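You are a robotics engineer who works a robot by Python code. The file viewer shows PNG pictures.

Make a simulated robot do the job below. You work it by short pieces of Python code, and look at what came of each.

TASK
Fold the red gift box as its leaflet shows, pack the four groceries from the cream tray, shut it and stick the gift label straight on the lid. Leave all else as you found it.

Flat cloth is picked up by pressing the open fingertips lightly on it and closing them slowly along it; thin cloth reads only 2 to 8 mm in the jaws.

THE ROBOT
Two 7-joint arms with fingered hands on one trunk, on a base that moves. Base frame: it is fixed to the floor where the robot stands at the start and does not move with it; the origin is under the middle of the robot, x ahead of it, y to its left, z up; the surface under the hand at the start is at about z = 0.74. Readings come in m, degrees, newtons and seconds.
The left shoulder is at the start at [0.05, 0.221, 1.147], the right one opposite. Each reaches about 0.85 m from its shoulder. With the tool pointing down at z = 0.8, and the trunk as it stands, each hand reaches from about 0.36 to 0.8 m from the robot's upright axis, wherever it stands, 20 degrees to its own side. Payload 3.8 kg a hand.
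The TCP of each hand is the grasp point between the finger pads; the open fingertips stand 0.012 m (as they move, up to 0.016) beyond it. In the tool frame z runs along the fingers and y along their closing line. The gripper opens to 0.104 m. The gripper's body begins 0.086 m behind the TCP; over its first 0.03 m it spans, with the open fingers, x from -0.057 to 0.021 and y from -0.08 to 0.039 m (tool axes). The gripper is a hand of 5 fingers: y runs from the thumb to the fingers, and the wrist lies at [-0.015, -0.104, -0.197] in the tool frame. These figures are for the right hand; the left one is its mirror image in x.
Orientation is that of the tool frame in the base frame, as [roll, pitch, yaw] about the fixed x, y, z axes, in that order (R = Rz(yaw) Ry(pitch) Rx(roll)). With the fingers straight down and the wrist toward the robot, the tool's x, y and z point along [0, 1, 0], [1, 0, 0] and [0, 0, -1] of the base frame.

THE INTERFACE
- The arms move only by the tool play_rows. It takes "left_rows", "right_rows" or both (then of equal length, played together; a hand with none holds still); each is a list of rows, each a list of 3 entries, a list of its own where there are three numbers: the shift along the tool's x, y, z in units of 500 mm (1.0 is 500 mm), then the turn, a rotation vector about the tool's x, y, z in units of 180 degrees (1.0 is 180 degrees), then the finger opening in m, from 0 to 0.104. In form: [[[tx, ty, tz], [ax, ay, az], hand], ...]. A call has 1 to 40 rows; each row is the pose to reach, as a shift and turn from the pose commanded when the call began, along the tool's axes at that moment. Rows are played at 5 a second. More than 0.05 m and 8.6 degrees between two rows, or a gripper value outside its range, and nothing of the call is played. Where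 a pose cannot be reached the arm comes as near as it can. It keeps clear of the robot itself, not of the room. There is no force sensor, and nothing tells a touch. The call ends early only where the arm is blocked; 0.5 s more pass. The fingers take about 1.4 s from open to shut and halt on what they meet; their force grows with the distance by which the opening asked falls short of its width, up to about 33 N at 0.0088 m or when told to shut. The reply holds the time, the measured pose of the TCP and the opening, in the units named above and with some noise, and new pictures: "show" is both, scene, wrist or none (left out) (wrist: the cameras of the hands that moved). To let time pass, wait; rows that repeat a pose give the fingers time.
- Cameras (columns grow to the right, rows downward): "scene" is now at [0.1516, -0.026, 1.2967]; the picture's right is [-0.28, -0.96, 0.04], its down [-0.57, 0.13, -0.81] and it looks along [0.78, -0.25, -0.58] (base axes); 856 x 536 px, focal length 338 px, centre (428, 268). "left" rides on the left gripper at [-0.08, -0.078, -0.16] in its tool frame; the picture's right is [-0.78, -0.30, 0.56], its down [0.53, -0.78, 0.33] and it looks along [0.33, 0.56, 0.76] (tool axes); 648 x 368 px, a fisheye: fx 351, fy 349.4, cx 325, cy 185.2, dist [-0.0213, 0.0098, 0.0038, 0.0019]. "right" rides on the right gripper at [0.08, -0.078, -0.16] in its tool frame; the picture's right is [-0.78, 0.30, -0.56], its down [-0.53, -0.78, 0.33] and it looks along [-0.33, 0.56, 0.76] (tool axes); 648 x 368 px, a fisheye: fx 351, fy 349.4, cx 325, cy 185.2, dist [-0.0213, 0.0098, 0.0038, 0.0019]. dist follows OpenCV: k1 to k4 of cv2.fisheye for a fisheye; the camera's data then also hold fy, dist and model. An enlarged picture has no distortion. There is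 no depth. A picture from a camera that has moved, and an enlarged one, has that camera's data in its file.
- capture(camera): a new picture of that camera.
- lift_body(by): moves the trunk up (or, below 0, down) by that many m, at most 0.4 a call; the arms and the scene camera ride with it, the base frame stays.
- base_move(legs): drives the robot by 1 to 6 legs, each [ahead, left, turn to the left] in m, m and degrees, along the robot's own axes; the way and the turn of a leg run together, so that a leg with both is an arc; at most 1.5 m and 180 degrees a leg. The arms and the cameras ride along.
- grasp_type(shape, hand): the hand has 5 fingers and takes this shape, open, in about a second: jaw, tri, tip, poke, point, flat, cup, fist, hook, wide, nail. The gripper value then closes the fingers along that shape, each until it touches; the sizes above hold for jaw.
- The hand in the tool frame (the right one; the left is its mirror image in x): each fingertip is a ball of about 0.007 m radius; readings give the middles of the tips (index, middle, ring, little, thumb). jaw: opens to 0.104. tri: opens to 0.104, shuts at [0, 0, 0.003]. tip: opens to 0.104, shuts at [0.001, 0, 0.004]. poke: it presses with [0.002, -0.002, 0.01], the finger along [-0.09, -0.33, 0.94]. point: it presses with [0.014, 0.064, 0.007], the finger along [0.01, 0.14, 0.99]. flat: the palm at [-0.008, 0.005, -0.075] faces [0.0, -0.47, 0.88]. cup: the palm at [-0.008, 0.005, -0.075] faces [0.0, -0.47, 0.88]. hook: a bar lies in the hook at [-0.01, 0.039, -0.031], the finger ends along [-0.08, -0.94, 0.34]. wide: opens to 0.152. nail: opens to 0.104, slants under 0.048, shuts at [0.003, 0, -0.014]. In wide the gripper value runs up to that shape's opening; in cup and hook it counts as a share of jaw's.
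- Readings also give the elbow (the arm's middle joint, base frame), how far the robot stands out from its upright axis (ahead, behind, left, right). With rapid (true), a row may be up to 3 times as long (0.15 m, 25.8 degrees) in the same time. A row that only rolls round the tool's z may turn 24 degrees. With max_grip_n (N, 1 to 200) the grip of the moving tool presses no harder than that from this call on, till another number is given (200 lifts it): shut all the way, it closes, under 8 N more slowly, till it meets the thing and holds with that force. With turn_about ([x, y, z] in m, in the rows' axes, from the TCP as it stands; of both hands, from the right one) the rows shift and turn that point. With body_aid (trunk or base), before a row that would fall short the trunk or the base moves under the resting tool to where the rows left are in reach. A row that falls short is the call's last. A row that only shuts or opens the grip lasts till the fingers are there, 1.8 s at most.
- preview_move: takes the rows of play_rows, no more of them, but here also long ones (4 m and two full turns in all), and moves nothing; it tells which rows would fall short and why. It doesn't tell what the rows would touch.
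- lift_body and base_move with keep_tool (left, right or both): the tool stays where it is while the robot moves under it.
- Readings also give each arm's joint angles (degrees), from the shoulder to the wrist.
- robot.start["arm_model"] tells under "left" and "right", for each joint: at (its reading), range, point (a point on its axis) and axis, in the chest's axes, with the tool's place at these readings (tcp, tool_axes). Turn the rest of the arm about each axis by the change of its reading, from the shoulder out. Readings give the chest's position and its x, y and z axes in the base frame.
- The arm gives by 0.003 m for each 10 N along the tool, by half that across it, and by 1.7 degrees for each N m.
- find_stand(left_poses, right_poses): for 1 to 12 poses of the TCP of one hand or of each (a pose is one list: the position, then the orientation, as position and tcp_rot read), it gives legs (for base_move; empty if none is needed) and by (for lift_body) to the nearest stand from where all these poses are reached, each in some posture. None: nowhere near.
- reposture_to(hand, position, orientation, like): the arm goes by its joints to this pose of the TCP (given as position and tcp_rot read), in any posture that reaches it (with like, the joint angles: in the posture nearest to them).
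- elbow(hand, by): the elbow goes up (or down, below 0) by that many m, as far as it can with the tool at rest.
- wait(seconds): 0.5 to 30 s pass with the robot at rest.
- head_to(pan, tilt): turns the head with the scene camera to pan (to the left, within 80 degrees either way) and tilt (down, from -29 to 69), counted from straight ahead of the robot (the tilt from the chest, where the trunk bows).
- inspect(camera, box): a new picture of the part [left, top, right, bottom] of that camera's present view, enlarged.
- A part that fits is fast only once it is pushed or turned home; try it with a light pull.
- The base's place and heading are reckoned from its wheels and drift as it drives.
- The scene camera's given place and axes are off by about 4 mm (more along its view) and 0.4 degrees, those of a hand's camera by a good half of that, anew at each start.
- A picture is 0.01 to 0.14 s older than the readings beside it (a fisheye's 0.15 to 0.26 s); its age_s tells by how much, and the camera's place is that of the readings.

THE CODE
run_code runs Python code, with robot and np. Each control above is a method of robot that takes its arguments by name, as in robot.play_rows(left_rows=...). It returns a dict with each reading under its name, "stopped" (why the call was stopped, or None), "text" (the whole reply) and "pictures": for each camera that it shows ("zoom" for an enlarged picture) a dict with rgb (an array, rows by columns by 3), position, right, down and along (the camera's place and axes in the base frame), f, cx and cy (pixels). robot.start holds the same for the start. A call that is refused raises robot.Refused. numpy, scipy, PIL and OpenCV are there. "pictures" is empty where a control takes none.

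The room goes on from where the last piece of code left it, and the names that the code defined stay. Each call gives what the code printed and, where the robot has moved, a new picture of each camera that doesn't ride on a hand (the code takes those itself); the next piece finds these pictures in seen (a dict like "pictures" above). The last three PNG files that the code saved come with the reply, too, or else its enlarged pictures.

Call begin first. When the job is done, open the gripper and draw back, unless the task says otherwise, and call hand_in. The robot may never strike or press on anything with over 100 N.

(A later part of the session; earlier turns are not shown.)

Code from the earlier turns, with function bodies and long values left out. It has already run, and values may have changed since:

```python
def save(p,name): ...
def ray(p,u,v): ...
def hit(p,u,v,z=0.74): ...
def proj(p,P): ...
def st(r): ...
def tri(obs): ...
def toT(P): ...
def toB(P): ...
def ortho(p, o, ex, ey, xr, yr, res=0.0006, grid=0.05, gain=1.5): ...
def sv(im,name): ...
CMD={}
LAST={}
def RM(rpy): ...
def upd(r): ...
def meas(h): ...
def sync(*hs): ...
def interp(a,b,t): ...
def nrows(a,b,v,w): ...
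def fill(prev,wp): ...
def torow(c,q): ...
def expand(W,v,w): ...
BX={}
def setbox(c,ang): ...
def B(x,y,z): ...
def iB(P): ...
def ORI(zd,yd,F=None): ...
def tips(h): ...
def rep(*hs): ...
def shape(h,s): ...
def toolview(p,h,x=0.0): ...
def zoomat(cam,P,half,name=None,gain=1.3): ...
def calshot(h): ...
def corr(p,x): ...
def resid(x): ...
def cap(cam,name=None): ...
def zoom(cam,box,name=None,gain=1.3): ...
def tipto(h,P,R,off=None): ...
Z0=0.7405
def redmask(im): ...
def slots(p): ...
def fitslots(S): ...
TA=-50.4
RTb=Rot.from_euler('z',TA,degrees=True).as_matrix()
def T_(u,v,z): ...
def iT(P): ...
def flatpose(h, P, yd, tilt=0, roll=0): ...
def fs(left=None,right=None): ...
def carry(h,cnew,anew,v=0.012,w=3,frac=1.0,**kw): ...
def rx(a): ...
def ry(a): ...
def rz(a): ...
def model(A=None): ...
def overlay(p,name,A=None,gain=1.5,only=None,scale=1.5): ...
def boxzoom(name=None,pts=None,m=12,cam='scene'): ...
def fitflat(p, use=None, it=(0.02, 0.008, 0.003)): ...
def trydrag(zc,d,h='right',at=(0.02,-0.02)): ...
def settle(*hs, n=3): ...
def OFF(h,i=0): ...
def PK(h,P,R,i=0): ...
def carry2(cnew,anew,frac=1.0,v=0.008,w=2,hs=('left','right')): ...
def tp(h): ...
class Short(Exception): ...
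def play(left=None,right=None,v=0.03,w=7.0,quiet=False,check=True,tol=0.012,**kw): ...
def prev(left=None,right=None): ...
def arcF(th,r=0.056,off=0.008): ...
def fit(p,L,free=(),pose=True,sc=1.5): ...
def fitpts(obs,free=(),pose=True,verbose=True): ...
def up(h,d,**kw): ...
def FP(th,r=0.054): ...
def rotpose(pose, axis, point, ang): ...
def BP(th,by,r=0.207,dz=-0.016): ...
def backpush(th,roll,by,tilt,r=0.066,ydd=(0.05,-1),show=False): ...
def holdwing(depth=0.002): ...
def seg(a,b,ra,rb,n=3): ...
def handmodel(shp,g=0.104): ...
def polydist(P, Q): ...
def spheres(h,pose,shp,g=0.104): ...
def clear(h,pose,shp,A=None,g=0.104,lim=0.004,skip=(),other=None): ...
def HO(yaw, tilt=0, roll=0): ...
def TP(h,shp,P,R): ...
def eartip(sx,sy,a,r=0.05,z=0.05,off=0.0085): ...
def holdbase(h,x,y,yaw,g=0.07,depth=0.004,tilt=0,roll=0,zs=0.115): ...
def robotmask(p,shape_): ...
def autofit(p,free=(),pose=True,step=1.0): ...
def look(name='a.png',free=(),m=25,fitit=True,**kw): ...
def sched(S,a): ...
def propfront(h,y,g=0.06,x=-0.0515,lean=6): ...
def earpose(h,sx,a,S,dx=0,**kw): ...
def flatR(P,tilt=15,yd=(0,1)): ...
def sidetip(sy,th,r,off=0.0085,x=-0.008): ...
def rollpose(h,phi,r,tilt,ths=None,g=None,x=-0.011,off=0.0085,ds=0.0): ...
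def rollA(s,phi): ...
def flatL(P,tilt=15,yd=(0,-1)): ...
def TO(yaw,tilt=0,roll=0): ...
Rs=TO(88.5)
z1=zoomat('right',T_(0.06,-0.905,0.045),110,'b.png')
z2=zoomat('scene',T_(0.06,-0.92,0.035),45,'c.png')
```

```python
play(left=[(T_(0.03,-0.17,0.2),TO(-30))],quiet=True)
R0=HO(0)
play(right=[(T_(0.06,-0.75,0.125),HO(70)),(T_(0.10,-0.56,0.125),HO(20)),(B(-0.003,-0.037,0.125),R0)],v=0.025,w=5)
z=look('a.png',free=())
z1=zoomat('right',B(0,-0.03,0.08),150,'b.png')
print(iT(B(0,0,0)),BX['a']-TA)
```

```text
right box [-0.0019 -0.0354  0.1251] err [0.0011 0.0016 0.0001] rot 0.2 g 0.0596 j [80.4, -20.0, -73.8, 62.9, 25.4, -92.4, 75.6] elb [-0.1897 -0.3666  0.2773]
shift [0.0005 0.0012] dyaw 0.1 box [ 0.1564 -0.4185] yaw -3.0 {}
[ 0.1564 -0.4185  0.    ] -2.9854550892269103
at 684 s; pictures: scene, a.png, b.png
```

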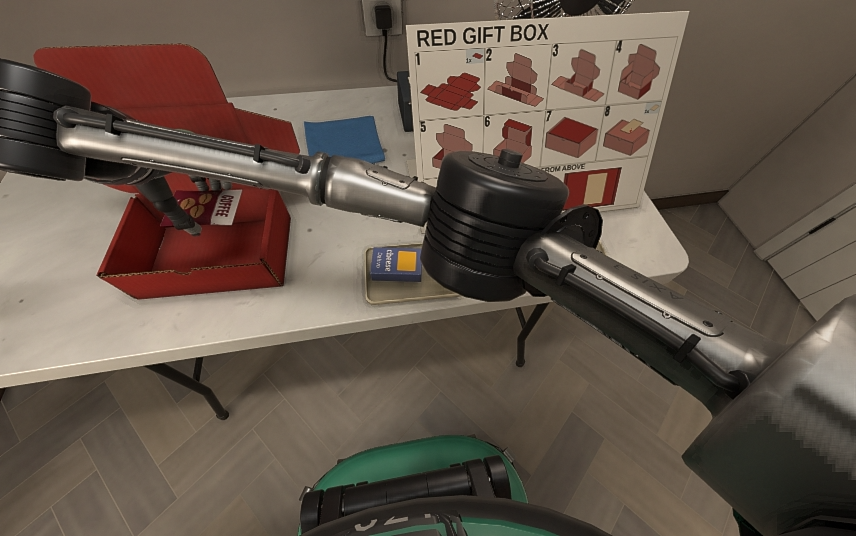

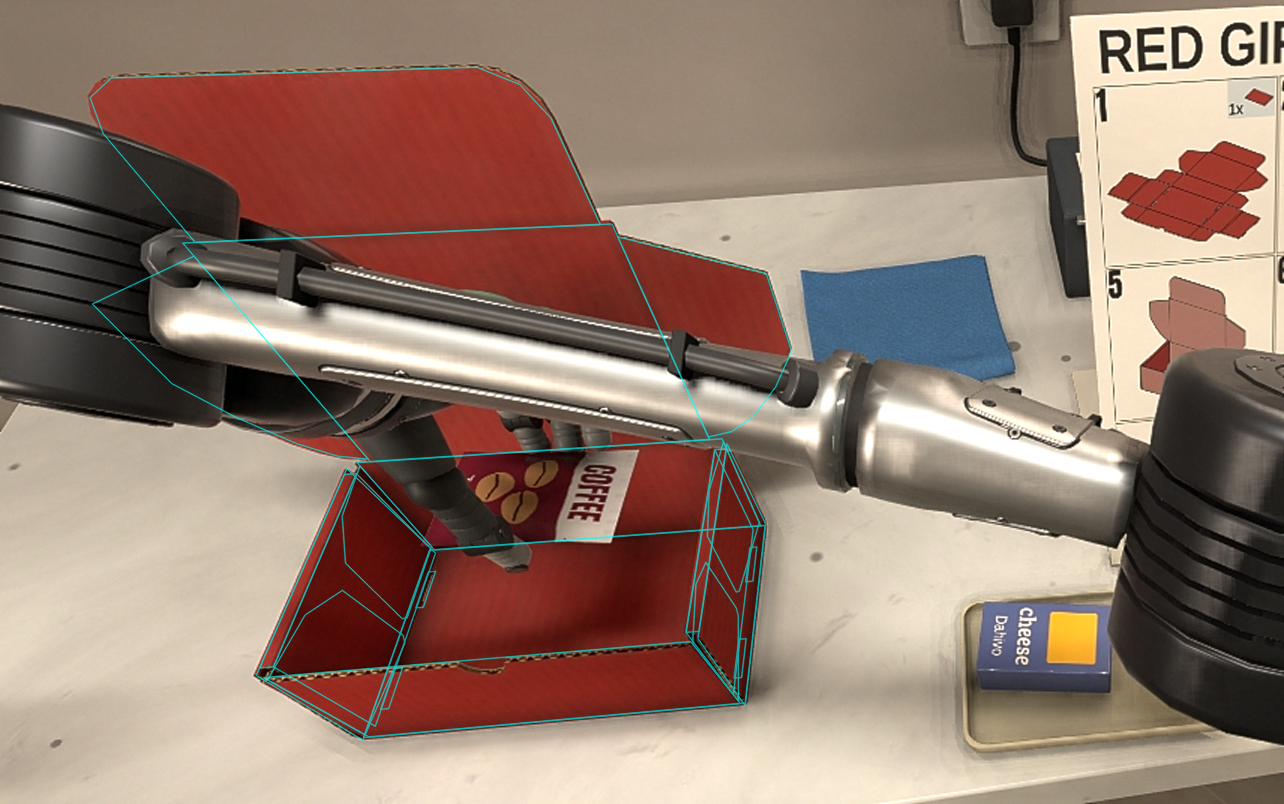

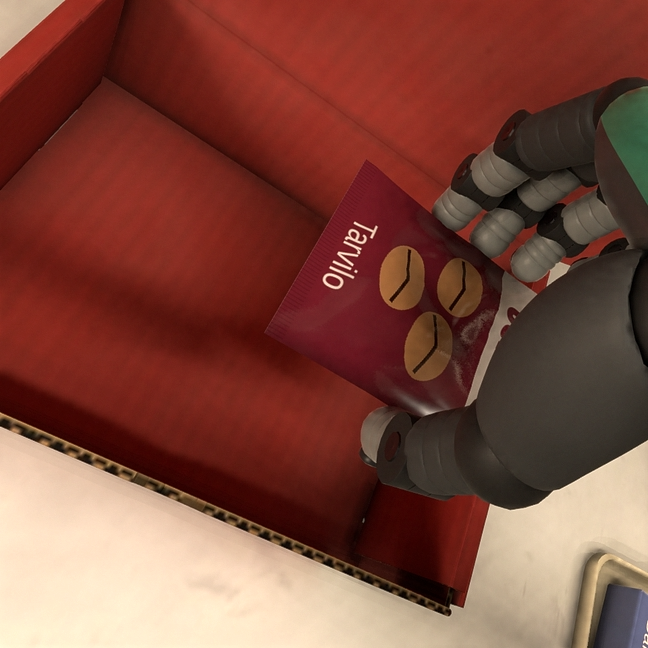

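```python
play(right=[(B(-0.003,-0.038,0.04),R0)],v=0.02)
play(right=[(B(-0.003,-0.038,0.0165),R0)],v=0.008)
tp('right')
play(right=[(None,None,0.077)],max_grip_n=200);upd(robot.wait(seconds=0.5));tp('right')
z1=zoomat('right',B(0,-0.03,0.01),150,'a.png')
play(right=[(B(-0.005,-0.038,0.125),R0)],v=0.02)
z1=zoomat('right',B(0,-0.03,0.01),150,'b.png')
```

```text
right box [-0.0019 -0.0358  0.0402] err [0.0011 0.0022 0.0002] rot 0.4 g 0.0597 j [80.1, -19.5, -88.3, 57.2, 31.9, -80.7, 83.7] elb [-0.1891 -0.3702  0.2685]
right box [-0.004  -0.0368  0.0172] err [-0.001   0.0012  0.0007] rot 0.3 g 0.0597 j [77.7, -20.0, -89.8, 55.0, 30.3, -78.4, 84.4] elb [-0.199  -0.367   0.2579]
right [[0.0321, -0.0309, 0.0134], [0.0325, -0.0477, 0.0132], [0.0313, -0.0651, 0.0167], [0.03, -0.0786, 0.0293], [-0.0425, -0.0368, 0.014]]
right box [-0.0042 -0.0367  0.0173] err [-0.0012  0.0013  0.0008] rot 0.3 g 0.0767 j [77.7, -20.0, -89.8, 55.0, 30.3, -78.4, 84.4] elb [-0.199  -0.367   0.2579]
right [[0.0415, -0.0304, 0.0137], [0.0423, -0.0478, 0.0124], [0.042, -0.0648, 0.0173], [0.0419, -0.0794, 0.0315], [-0.0509, -0.0366, 0.0154]]
right box [-0.0043 -0.0374  0.1255] err [0.0007 0.0006 0.0005] rot 0.4 g 0.076 j [89.9, -17.9, -84.9, 63.7, 40.0, -87.9, 83.0] elb [-0.1778 -0.373   0.3116]
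at 690 s; pictures: scene, a.png, b.png
```

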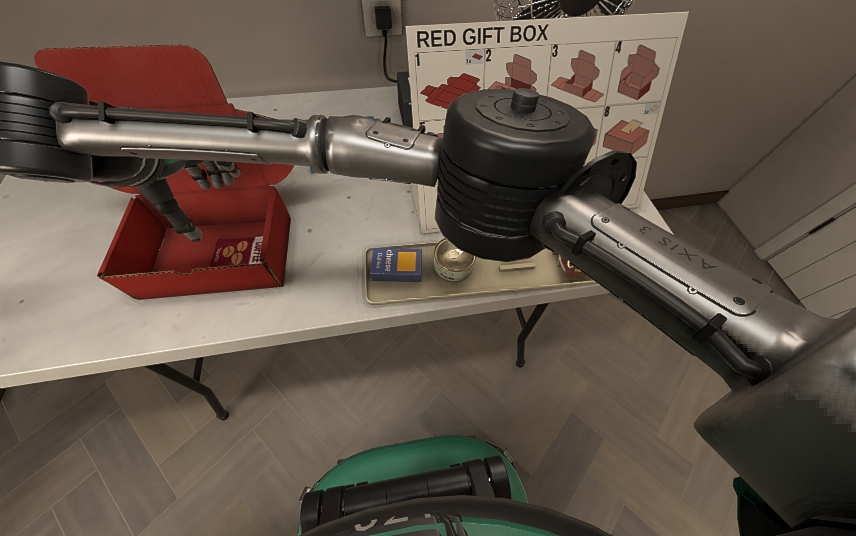

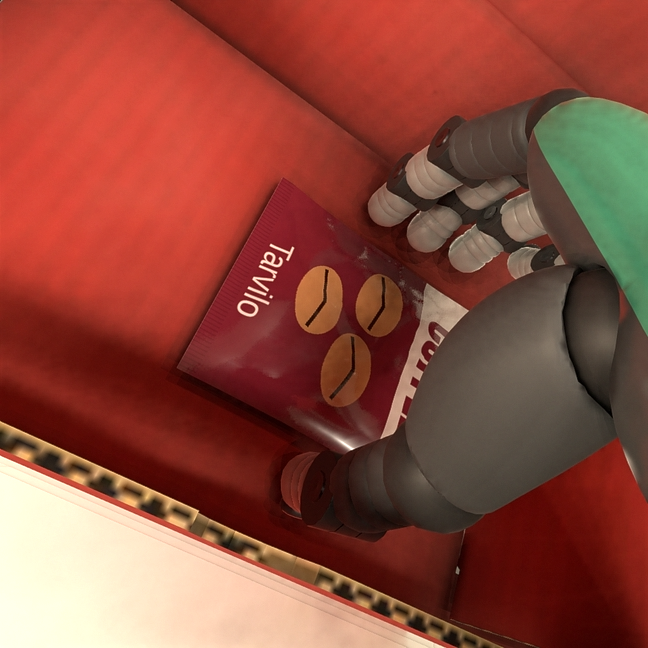

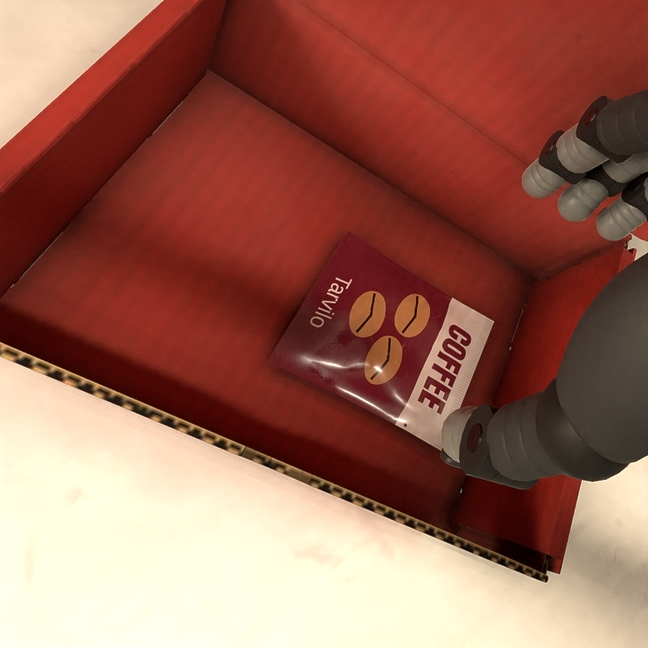

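```python
for q in((348,232),(270,362),(494,320)): print(iB(hit(z1,*q,Z0+0.008)))
Rs=TO(87.5)
play(right=[(T_(0.10,-0.56,0.125),HO(20)),(T_(0.06,-0.75,0.125),HO(70)),(T_(0.057,-1.007,0.11),Rs,0.08),(T_(0.057,-1.007,0.05),Rs)],v=0.035,w=6)
settle('right',n=2)
z1=zoomat('right',T_(0.058,-1.007,0.02),110,'b.png')
z2=zoomat('scene',T_(0.058,-1.0,0.02),45,'c.png')
print(np.round([iT(t) for t in tips('right')],4))
```

```text
[0.0338 0.0055 0.008 ]
[-0.0358  0.0067  0.008 ]
[ 0.0324 -0.0865  0.008 ]
right box [-0.067  -0.5915  0.0483] err [ 0.0015  0.0014 -0.0017] rot 0.6 g 0.0795 j [71.8, 81.6, -76.9, 100.3, 121.3, -65.2, -82.0] elb [-0.3549 -0.7865  0.3347]
[[ 0.0543 -0.9583  0.0447]
 [ 0.0727 -0.959   0.0447]
 [ 0.0897 -0.9598  0.0479]
 [ 0.1024 -0.9619  0.0625]
 [ 0.0555 -1.0539  0.0449]]
at 696 s; pictures: scene, b.png, c.png
```

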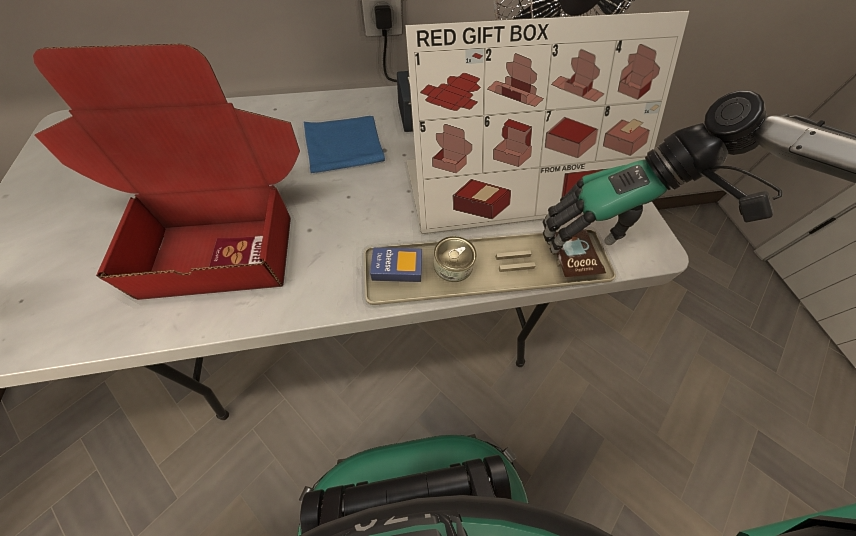

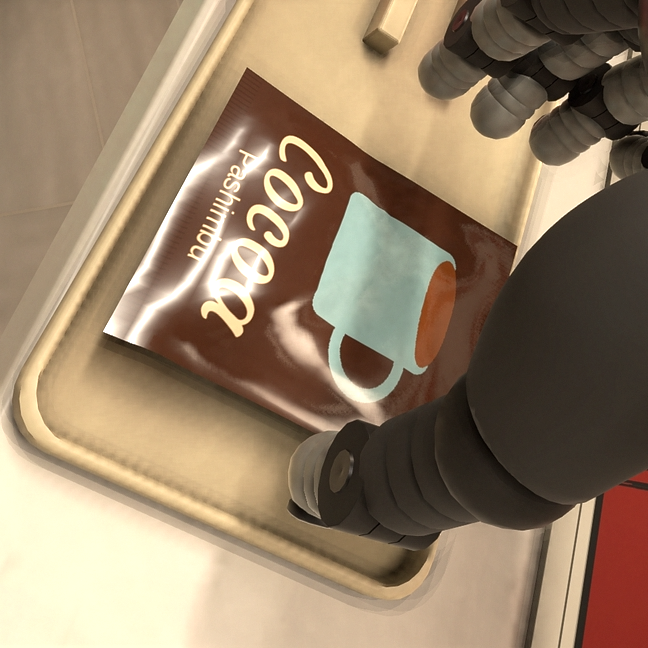

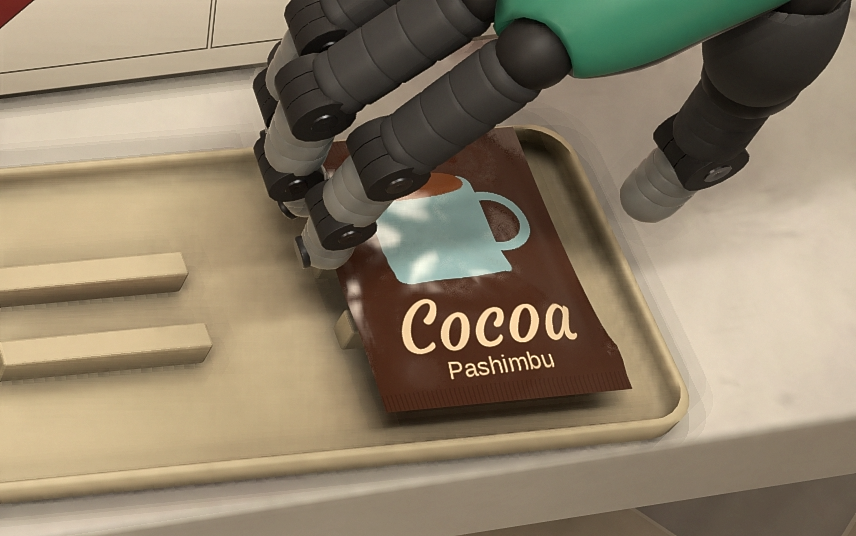

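```python
for a,b in(((247,68),(387,412)),((104,332),(632,389))):
    X,e=tri([(z1,*a),(z2,*b)]);print(iT(X).round(4),e)
for zz in(0.008,0.012,0.016): print(zz,iT(hit(z1,200,515,Z0+zz)),iT(hit(z2,645,300,Z0+zz)))
```

```text
[ 0.0138 -0.9686  0.0234] [array([1.5, 0.3]), array([0.6, 1.5])]
[ 0.0101 -1.0381  0.023 ] [array([2.7, 0.3]), array([1.1, 1.9])]
0.008 [ 0.0479 -1.0612  0.008 ] [ 0.045  -1.0662  0.008 ]
0.012 [ 0.0464 -1.0616  0.012 ] [ 0.0429 -1.0631  0.012 ]
0.016 [ 0.0449 -1.062   0.016 ] [ 0.0407 -1.06    0.016 ]
at 696 s; pictures: none, as the robot has not moved
```

```python
play(right=[(T_(0.0555,-1.0052,0.042),Rs,0.0765)],v=0.008,quiet=True)
play(right=[(T_(0.0555,-1.0052,0.0232),Rs)],v=0.008,quiet=True)
print(LAST['right_grip_width'],np.round([iT(t) for t in tips('right')],4))
play(right=[(None,None,0.0)],max_grip_n=4)
upd(robot.wait(seconds=0.8));print(LAST['right_grip_width'],np.round([iT(t) for t in tips('right')],4))
up('right',0.03,v=0.008)
print(LAST['right_grip_width'])
z1=zoomat('right',T_(0.06,-1.005,0.045),110,'b.png')
z2=zoomat('scene',T_(0.06,-1.0,0.035),45,'c.png')
```

```text
0.0778 [[ 0.0515 -0.9602  0.021 ]
 [ 0.0693 -0.9605  0.0204]
 [ 0.0854 -0.9608  0.0242]
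 [ 0.0991 -0.9607  0.0379]
 [ 0.054  -1.0521  0.0212]]
right box [-0.0697 -0.5912  0.0246] err [ 0.0004 -0.0001  0.0014] rot 0.4 g 0.0644 j [75.0, 80.7, -84.1, 99.2, 122.1, -62.0, -85.0] elb [-0.3521 -0.7838  0.3305]
0.0623 [[ 0.0516 -0.9683  0.0208]
 [ 0.0687 -0.9695  0.0211]
 [ 0.0849 -0.9713  0.0246]
 [ 0.1001 -0.9732  0.0368]
 [ 0.0538 -1.0463  0.0211]]
0.0612
at 701 s; pictures: scene, b.png, c.png
```

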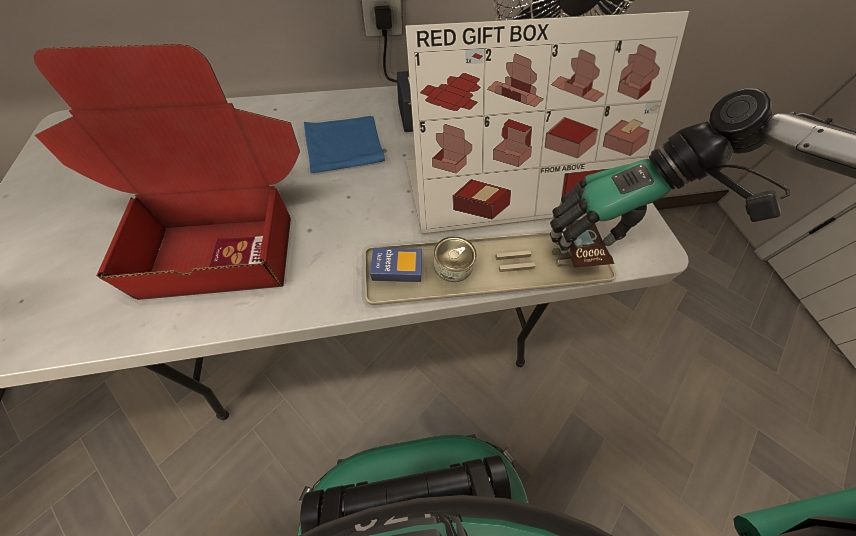

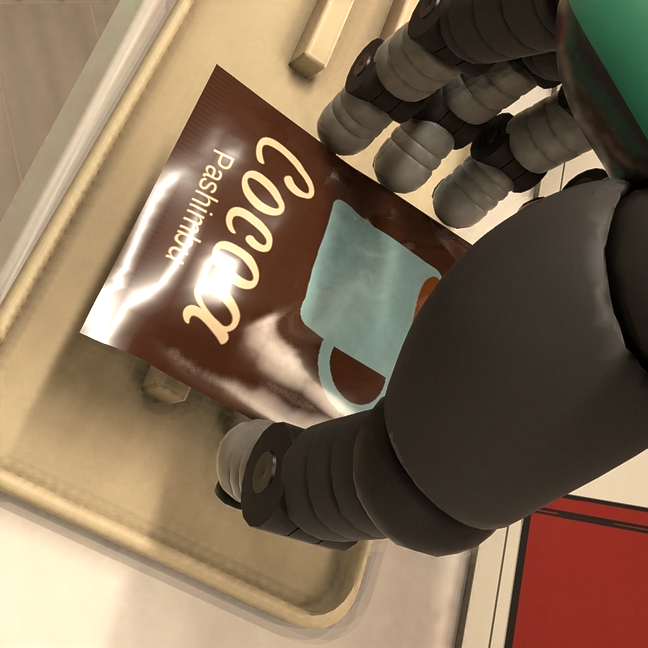

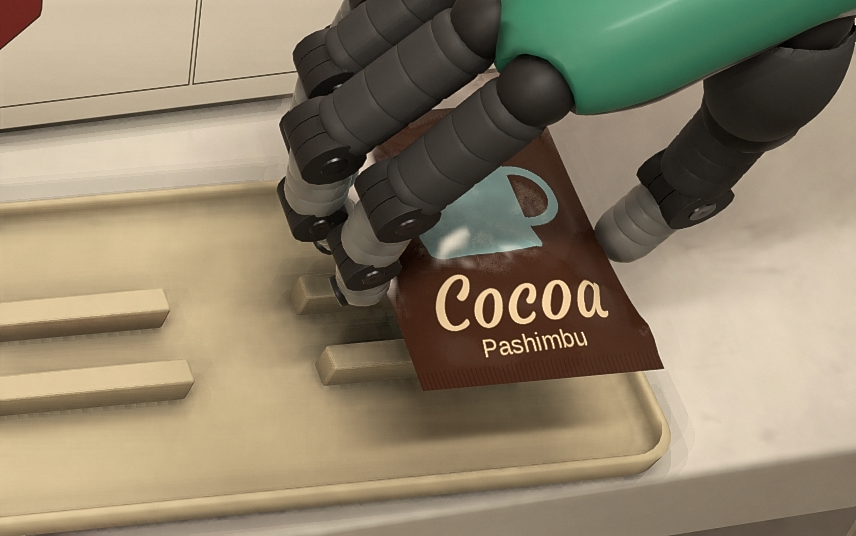

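```python
up('right',0.07,v=0.02)
play(right=[(T_(0.06,-0.75,0.125),HO(70)),(T_(0.10,-0.56,0.125),HO(20)),(B(-0.002,-0.036,0.125),R0)],v=0.025,w=5)
print(LAST['right_grip_width'])
assert LAST['right_grip_width']>0.05
play(right=[(B(-0.002,-0.036,0.045),R0)],v=0.02,quiet=True)
play(right=[(B(-0.002,-0.036,0.0215),R0)],v=0.008)
z1=zoomat('right',B(0,-0.03,0.01),150,'a.png')
play(right=[(None,None,0.077)],max_grip_n=200);upd(robot.wait(seconds=0.5));tp('right')
play(right=[(B(-0.005,-0.036,0.125),R0)],v=0.02)
z1=zoomat('right',B(0,-0.03,0.01),150,'b.png')
```

```text
right box [-0.0037 -0.0369  0.1271] err [-0.0017 -0.0009  0.0021] rot 0.3 g 0.0 j [90.8, -18.5, -85.2, 62.5, 41.2, -88.0, 82.9] elb [-0.1774 -0.3722  0.318 ]
0.0
Traceback (most recent call last):
  File "code117", line 4, in <module>
    assert LAST['right_grip_width']>0.05
           ^^^^^^^^^^^^^^^^^^^^^^^^^^^^^
AssertionError
at 708 s; pictures: scene
```

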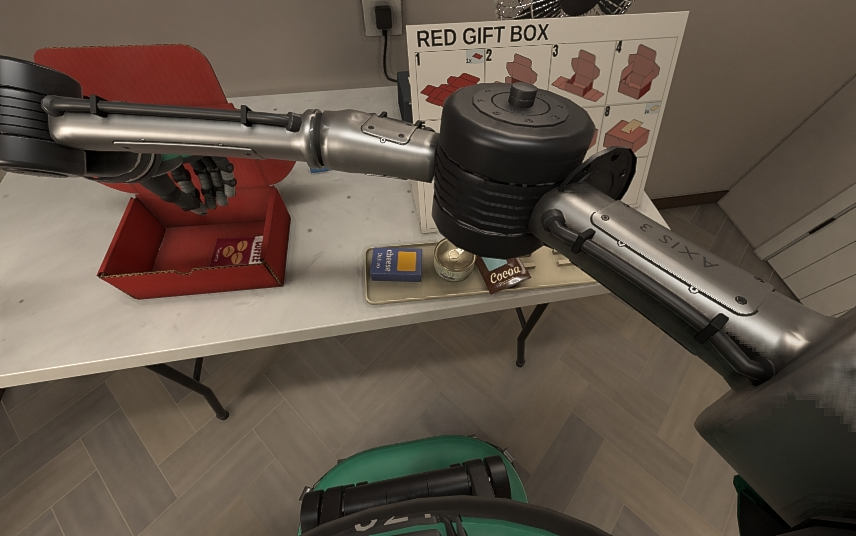

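```python
play(right=[(T_(0.10,-0.56,0.135),HO(20),0.07),(T_(0.06,-0.75,0.135),HO(70)),(T_(0.06,-0.89,0.12),Rs,0.08)],v=0.035,w=6,max_grip_n=200)
settle('right',n=2)
z1=zoomat('right',T_(0.058,-0.86,0.02),110,'b.png')
z2=zoomat('scene',T_(0.058,-0.86,0.02),45,'c.png')
```

```text
right box [-0.0728 -0.4768  0.1218] err [-0.0011 -0.001   0.0018] rot 0.3 g 0.0801 j [81.9, 75.3, -76.3, 114.4, 114.1, -64.4, -56.6] elb [-0.3263 -0.7737  0.3332]
at 713 s; pictures: scene, b.png, c.png
```

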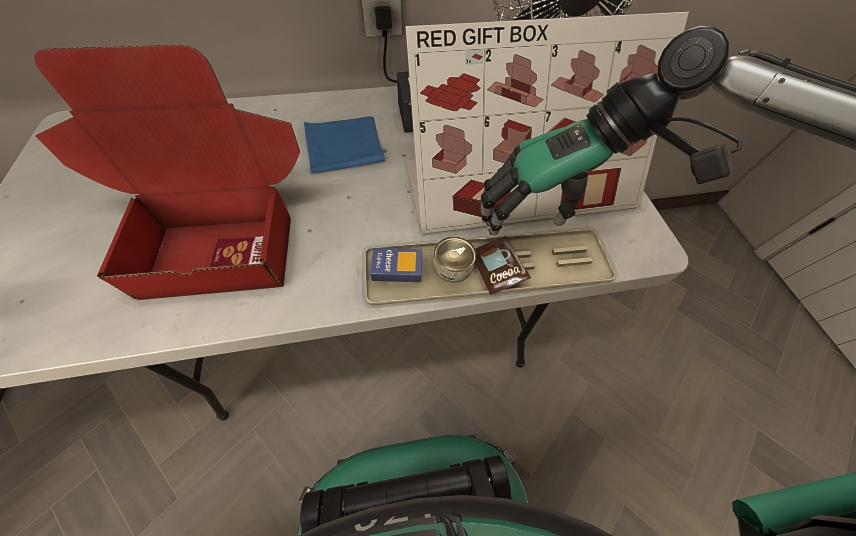

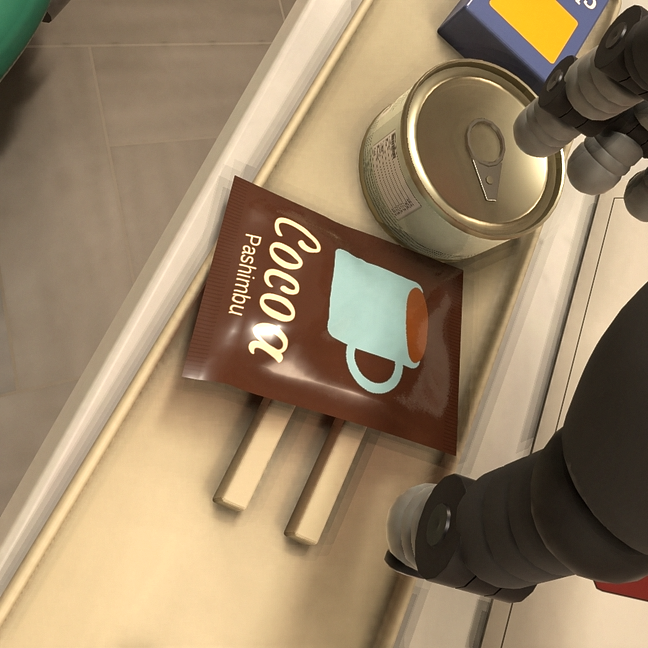

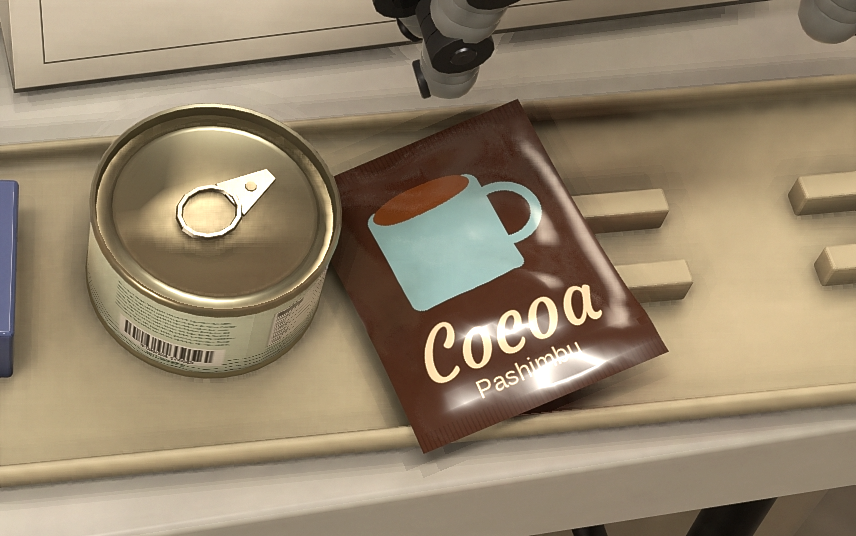

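```python
SC=[]
for a,b in(((235,175),(424,454)),((182,378),(668,350)),((457,456),(518,99))):
    X,e=tri([(z1,*a),(z2,*b)]);print(iT(X).round(4),e);SC.append(iT(X))
print(SC[0]+SC[2]-SC[1])
def circ(P):
    P=np.array(P)[:,:2];s=np.linalg.lstsq(np.c_[2*P,np.ones(len(P))],(P**2).sum(1),rcond=None)[0];return s[:2],np.sqrt(s[2]+s[:2]@s[:2])
for zz in(0.040,0.043):
    print(circ([iT(hit(z1,*q,Z0+zz)) for q in((465,60),(401,125),(430,208),(497,239),(562,190))]),circ([iT(hit(z2,*q,Z0+zz)) for q in((205,103),(91,200),(215,309),(341,205))]))
```

```text
[ 0.0056 -0.8437  0.018 ] [array([-1.9, -0.2]), array([-1.2, -1.8])]
[ 0.0167 -0.9098  0.0347] [array([-0.5, -0.1]), array([-0.2, -0.3])]
[ 0.1044 -0.8966  0.03  ] [array([-0.6, -0.2]), array([-0.2, -0.7])]
[ 0.0933 -0.8305  0.0134]
(array([ 0.0751, -0.798 ]), np.float64(0.033964077655489026)) (array([ 0.0765, -0.8017]), np.float64(0.03327088012029589))
(array([ 0.0738, -0.8001]), np.float64(0.03353792862594019)) (array([ 0.0745, -0.8009]), np.float64(0.033046881066669434))
at 713 s; pictures: none, as the robot has not moved
```

```python
Rc=TO(0)
W=[(T_(0.0745,-0.82,0.12),TO(30),0.084),(T_(0.0745,-0.7975,0.10),Rc),(T_(0.0745,-0.7975,0.06),Rc)]
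print(prev(right=W+[(T_(0.0745,-0.7975,0.026),Rc)]))
play(right=W,v=0.025);settle('right',n=2)
play(right=[(T_(0.0745,-0.7975,0.026),Rc)],v=0.01)
print(LAST['right_grip_width'],np.round([iT(t) for t in tips('right')],4))
z1=zoomat('right',T_(0.0745,-0.80,0.03),110,'a.png')
play(right=[(None,None,0.0)],max_grip_n=14)
upd(robot.wait(seconds=0.8));print(LAST['right_grip_width'],np.round([iT(t) for t in tips('right')],4))
up('right',0.012,v=0.006)
for i in range(3):
    upd(robot.wait(seconds=1));print(LAST['right_grip_width'])
z1=zoomat('right',T_(0.0745,-0.80,0.04),110,'b.png')
z2=zoomat('scene',T_(0.0745,-0.80,0.035),45,'c.png')
```

```text
every row is in reach
right box [-0.0611 -0.3829  0.0594] err [ 0.001  -0.0002 -0.0006] rot 0.4 g 0.0833 j [79.3, 55.6, -89.1, 132.5, 32.4, -78.8, 82.3] elb [-0.2503 -0.7184  0.2922]
right box [-0.0617 -0.3821  0.0254] err [ 0.0003  0.0006 -0.0006] rot 0.4 g 0.0833 j [75.4, 54.3, -91.2, 129.8, 27.0, -76.3, 83.8] elb [-0.2512 -0.7175  0.2769]
0.0833 [[ 0.1238 -0.7898  0.0217]
 [ 0.1233 -0.808   0.0212]
 [ 0.124  -0.8253  0.0256]
 [ 0.1233 -0.8396  0.0404]
 [ 0.0244 -0.7971  0.0229]]
right box [-0.0621 -0.3819  0.0256] err [-0.      0.0008 -0.0004] rot 0.4 g 0.0595 j [75.4, 54.3, -91.2, 129.8, 27.0, -76.3, 83.9] elb [-0.2512 -0.7175  0.2769]
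0.0587 [[ 0.1118 -0.7902  0.0219]
 [ 0.1127 -0.8076  0.0214]
 [ 0.1069 -0.8241  0.0262]
 [ 0.1082 -0.8388  0.0376]
 [ 0.0383 -0.7955  0.0227]]
0.058
0.0582
0.0578
at 725 s; pictures: scene, a.png, b.png, c.png
```

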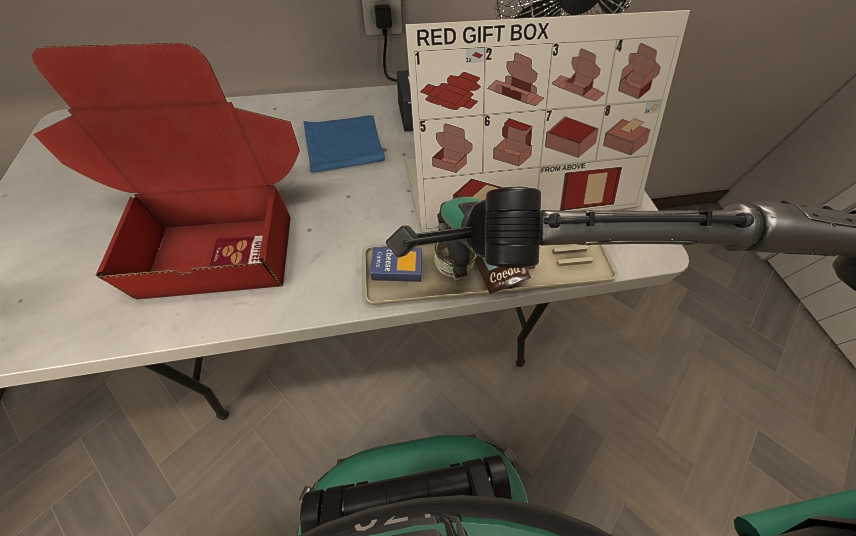

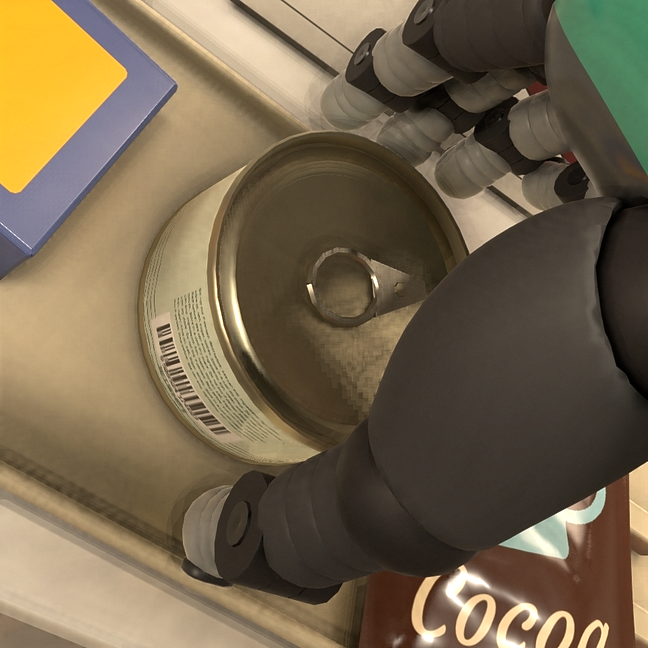

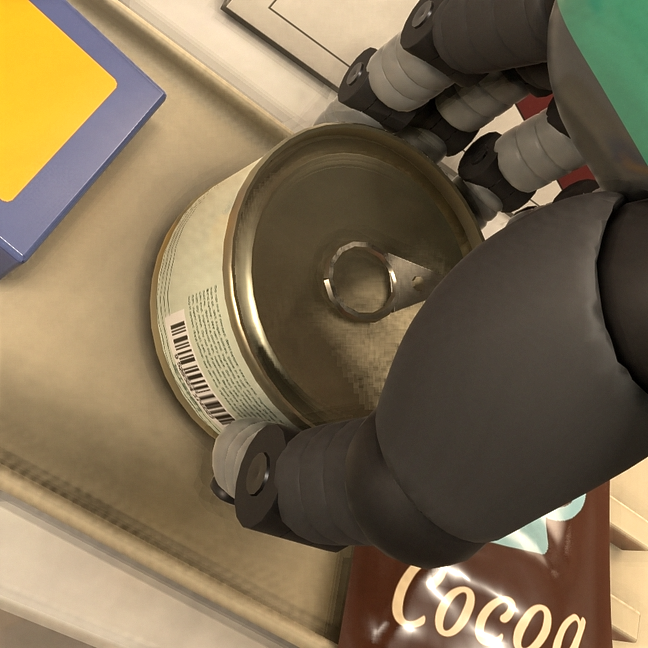

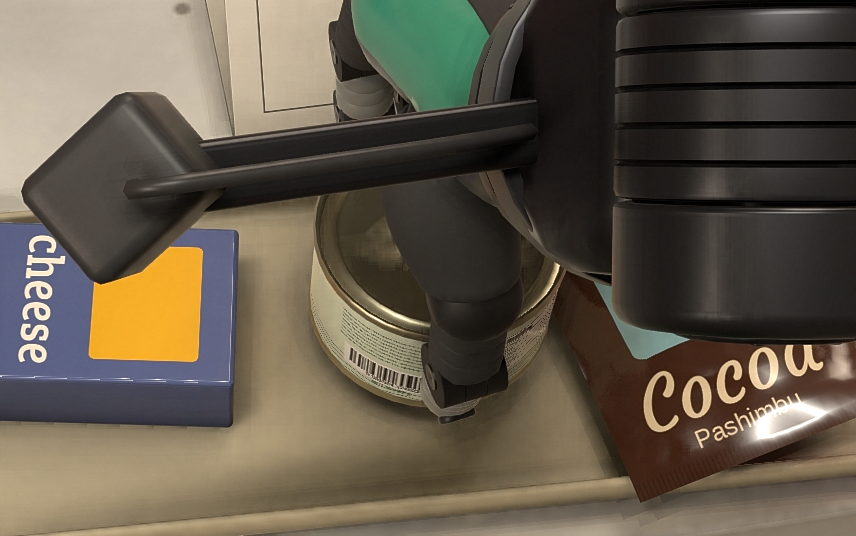

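```python
W=[(T_(0.0745,-0.7975,0.075),Rc),(T_(0.10,-0.63,0.085),R0),(T_(0.11,-0.60,0.125),R0),(B(-0.002,0.051,0.125),R0)]
t=prev(right=W+[(B(-0.002,0.051,0.025),R0)]);print(t)
print(clear('right',(B(-0.002,0.051,0.025),R0),'jaw',g=0.074,lim=0.012))
if t.startswith('every'):
    play(right=W,v=0.02,w=5)
    z1=zoomat('right',B(0,0.03,0.06),150,'b.png')
```

```text
right hand would fall short: row 4, 5 (row 4: joint 2 at its end (1 is at the shoulder); short by 0.065 m and 0.0 degrees; no clear posture reaches the last pose from here; it does with the base 0.071 m ahead and 0.071 to the left; it does with the tool turned by [18.0, -24.0, 0.0] degrees about the base axes; with body_aid the robot looks for a place from which the rows are in reach)
['mid-base 12']
at 725 s; pictures: scene
```

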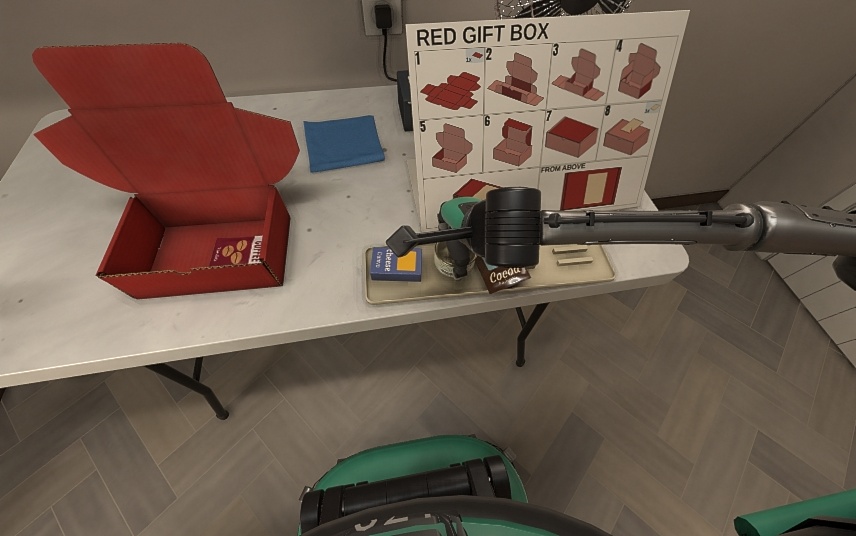

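```python
play(right=[(T_(0.0745,-0.7975,0.075),Rc)],v=0.015,quiet=True)
r=upd(robot.base_move(legs=[[0,0.13,0]]));print(r['stopped'],r['robot x, y, heading']);sync()
print(LAST['right_grip_width'],iT(CMD['right'][0]),iT([*r['robot x, y, heading'][:2],0]))
z=look('a.png',free=())
R0=HO(0)
W=[(T_(0.10,-0.63,0.085),R0),(T_(0.11,-0.60,0.125),R0),(B(-0.002,0.051,0.125),R0)]
t=prev(right=W+[(B(-0.002,0.051,0.025),R0)]);print(t)
if t.startswith('every'):
    play(right=W,v=0.02,w=5)
    z1=zoomat('right',B(0,0.03,0.06),150,'b.png')
```

```text
None [0.1275, 0.2287, -50.9]
0.0577 [ 0.0754 -0.663   0.0758] [-0.3683 -0.548  -0.7405]
shift [0.0003 0.0008] dyaw 0.2 box [ 0.1567 -0.4177] yaw -2.8 {}
every row is in reach
right box [-0.0015  0.0498  0.1256] err [ 0.0005 -0.0012  0.0006] rot 0.3 g 0.0574 j [92.2, -8.2, -87.0, 74.9, 43.5, -88.3, 85.0] elb [-0.1626 -0.2877  0.317 ]
at 732 s; pictures: scene, a.png, b.png
```

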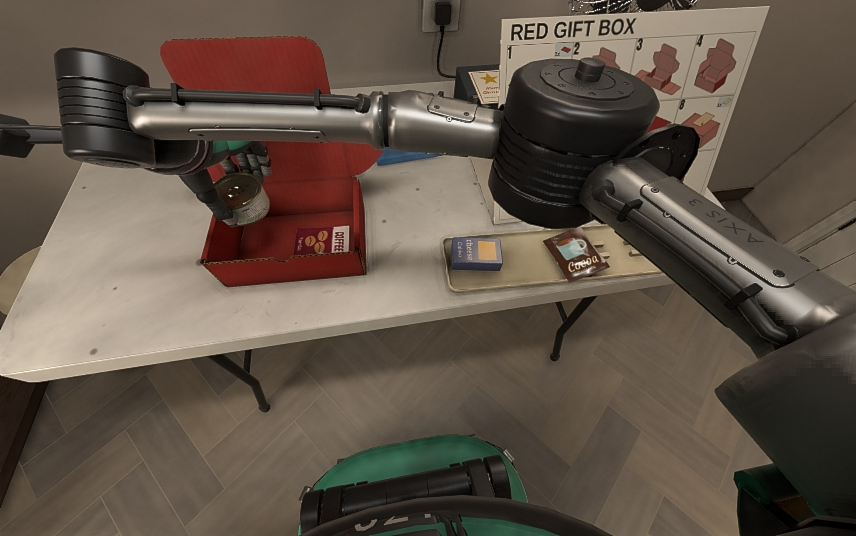

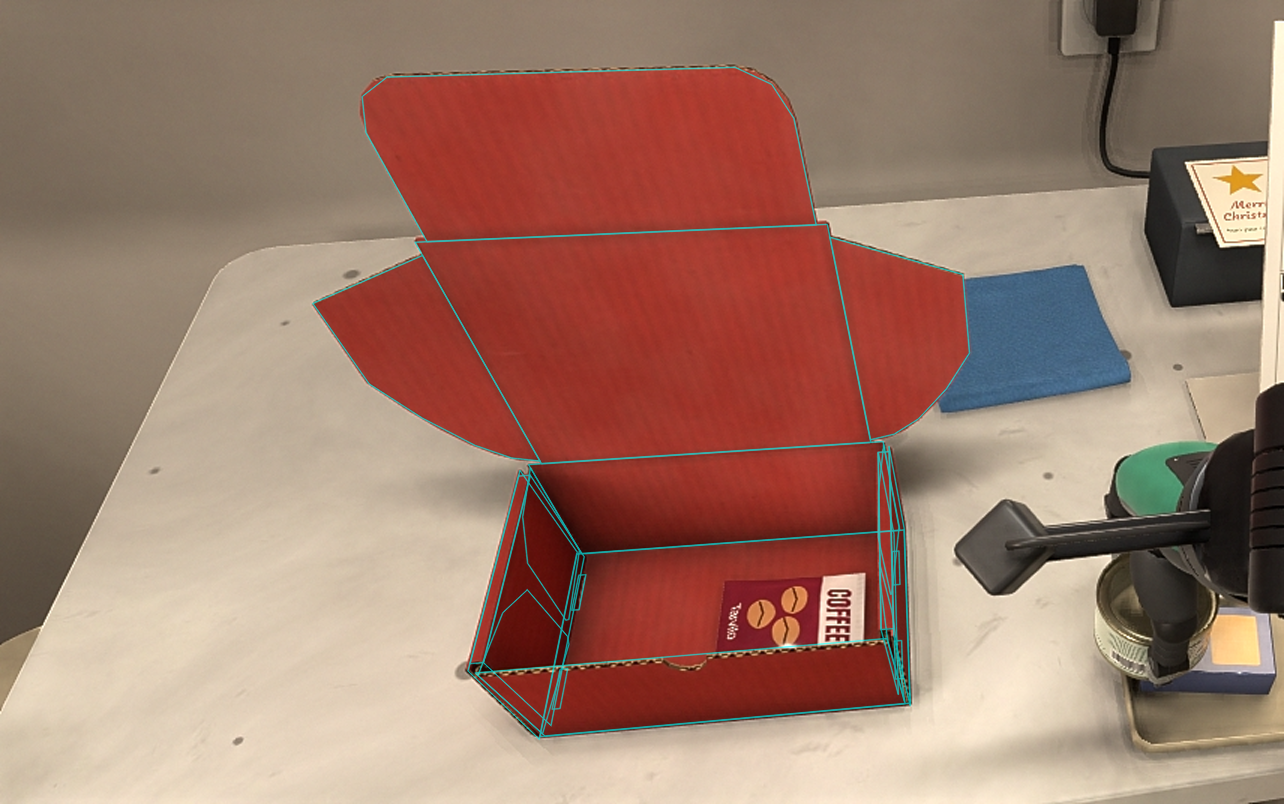

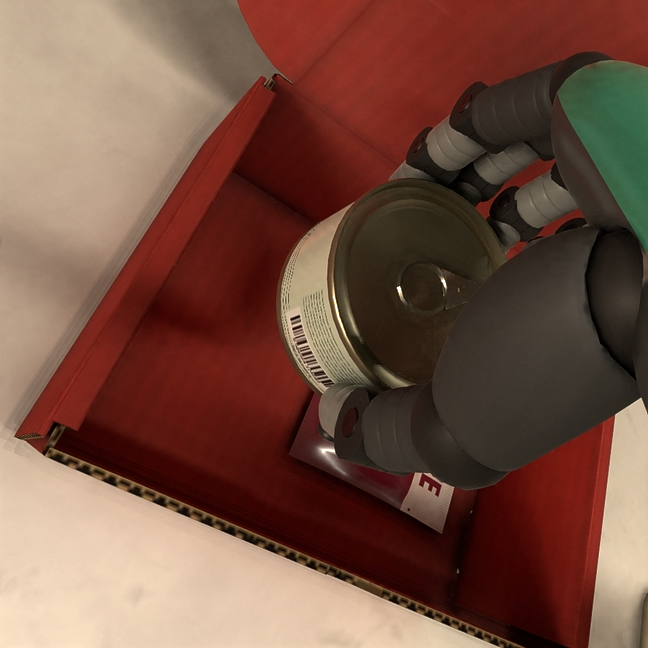

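```python
play(right=[(B(-0.001,0.051,0.045),R0)],v=0.02,quiet=True)
play(right=[(B(-0.001,0.051,0.0232),R0)],v=0.006)
play(right=[(None,None,0.075)],max_grip_n=200);upd(robot.wait(seconds=0.5));tp('right')
z1=zoomat('right',B(0,0.03,0.02),150,'a.png')
play(right=[(B(-0.002,0.051,0.125),R0)],v=0.02)
z1=zoomat('right',B(0,0.02,0.02),150,'b.png')
```

```text
right box [-0.0002  0.0499  0.0256] err [ 0.0008 -0.0011  0.0024] rot 0.3 g 0.0574 j [81.8, -9.5, -92.8, 68.7, 34.7, -79.9, 87.4] elb [-0.1752 -0.2831  0.2688]
right box [-0.0004  0.0525  0.0229] err [ 0.0006  0.0015 -0.0003] rot 0.3 g 0.0737 j [81.7, -9.5, -92.8, 68.5, 34.7, -79.8, 87.4] elb [-0.1795 -0.2843  0.2646]
right [[0.0447, 0.0586, 0.0187], [0.0447, 0.0402, 0.0188], [0.0445, 0.0247, 0.0218], [0.0453, 0.0099, 0.0373], [-0.0467, 0.0517, 0.0206]]
right box [-0.0011  0.0495  0.1247] err [ 0.0009 -0.0015 -0.0003] rot 0.3 g 0.0737 j [90.9, -8.1, -86.1, 74.9, 42.0, -88.7, 84.3] elb [-0.164  -0.2923  0.3084]
at 737 s; pictures: scene, a.png, b.png
```

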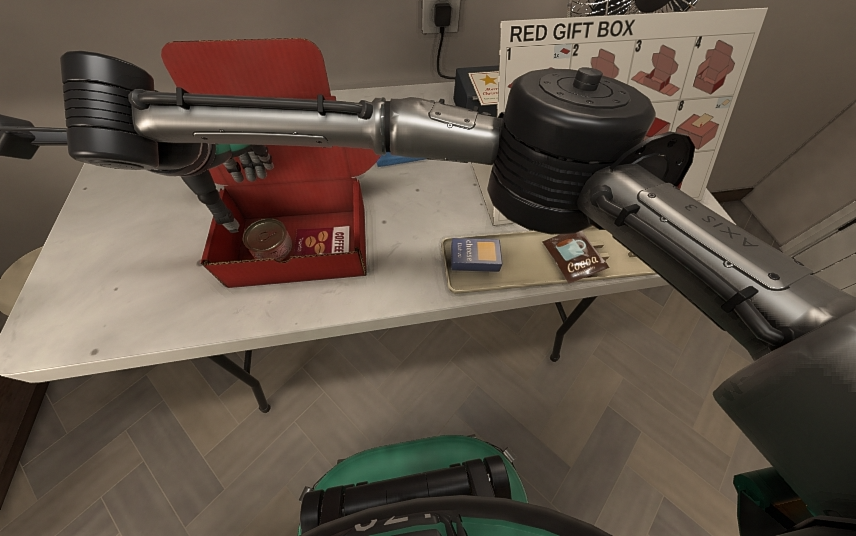

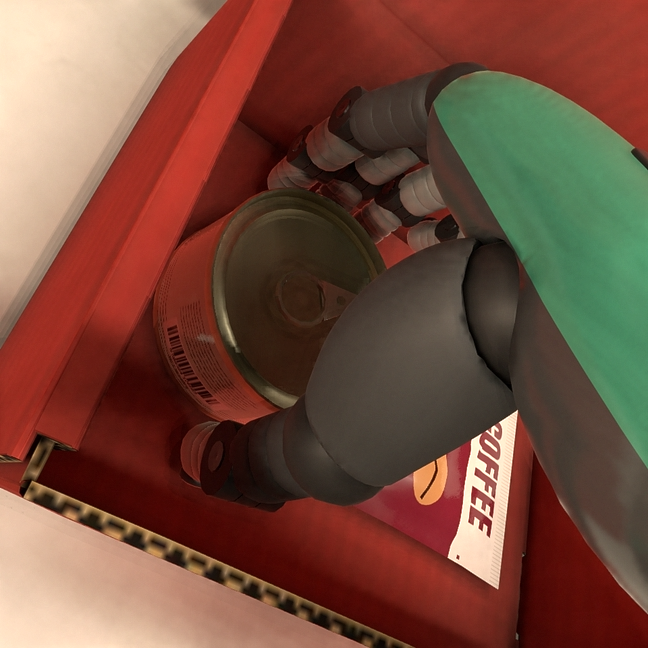

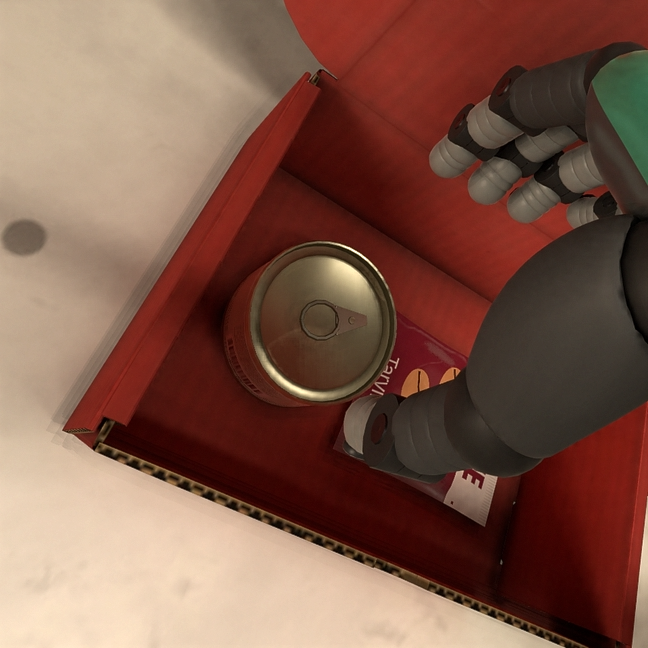

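```python
Rp=TO(92,-8)
def tcp_for_idx(P,R,g): return np.array(P)-R@np.array([-0.0025,g/2+0.007,0.004])
P0=tcp_for_idx(T_(0.056,-0.818,0.0138),Rp,0.09);print(iT(P0))
W=[(T_(0.10,-0.56,0.135),HO(20)),(T_(0.06,-0.75,0.125),HO(70),0.09),(P0+[0,0,0.07],Rp),(P0+[0,0,0.035],Rp)]
print(prev(right=W+[(P0,Rp),(P0+RTb@[0,-0.05,0],Rp)]))
play(right=W,v=0.035,w=6);settle('right',n=2)
z1=zoomat('right',T_(0.058,-0.87,0.02),110,'b.png')
z2=zoomat('scene',T_(0.058,-0.87,0.02),45,'c.png')
for S in SC: print(proj(z1,T_(*S)).round(),proj(z2,T_(*S)).round())
print(np.round([iT(t) for t in tips('right')],4))
```

```text
[ 0.0553 -0.869   0.025 ]
every row is in reach
right box [-0.0789 -0.4544  0.0611] err [0.0002 0.0014 0.0011] rot 0.3 g 0.0884 j [76.8, 80.5, -78.6, 105.3, 111.4, -69.2, -75.2] elb [-0.3575 -0.6534  0.3344]
[[223.  93.]] [[415. 447.]]
[[132. 360.]] [[655. 347.]]
[[464. 475.]] [[471. 107.]]
[[ 0.0485 -0.8183  0.0492]
 [ 0.0645 -0.8172  0.0502]
 [ 0.0813 -0.8147  0.0533]
 [ 0.0971 -0.8126  0.0693]
 [ 0.058  -0.9199  0.0653]]
at 744 s; pictures: scene, b.png, c.png
```

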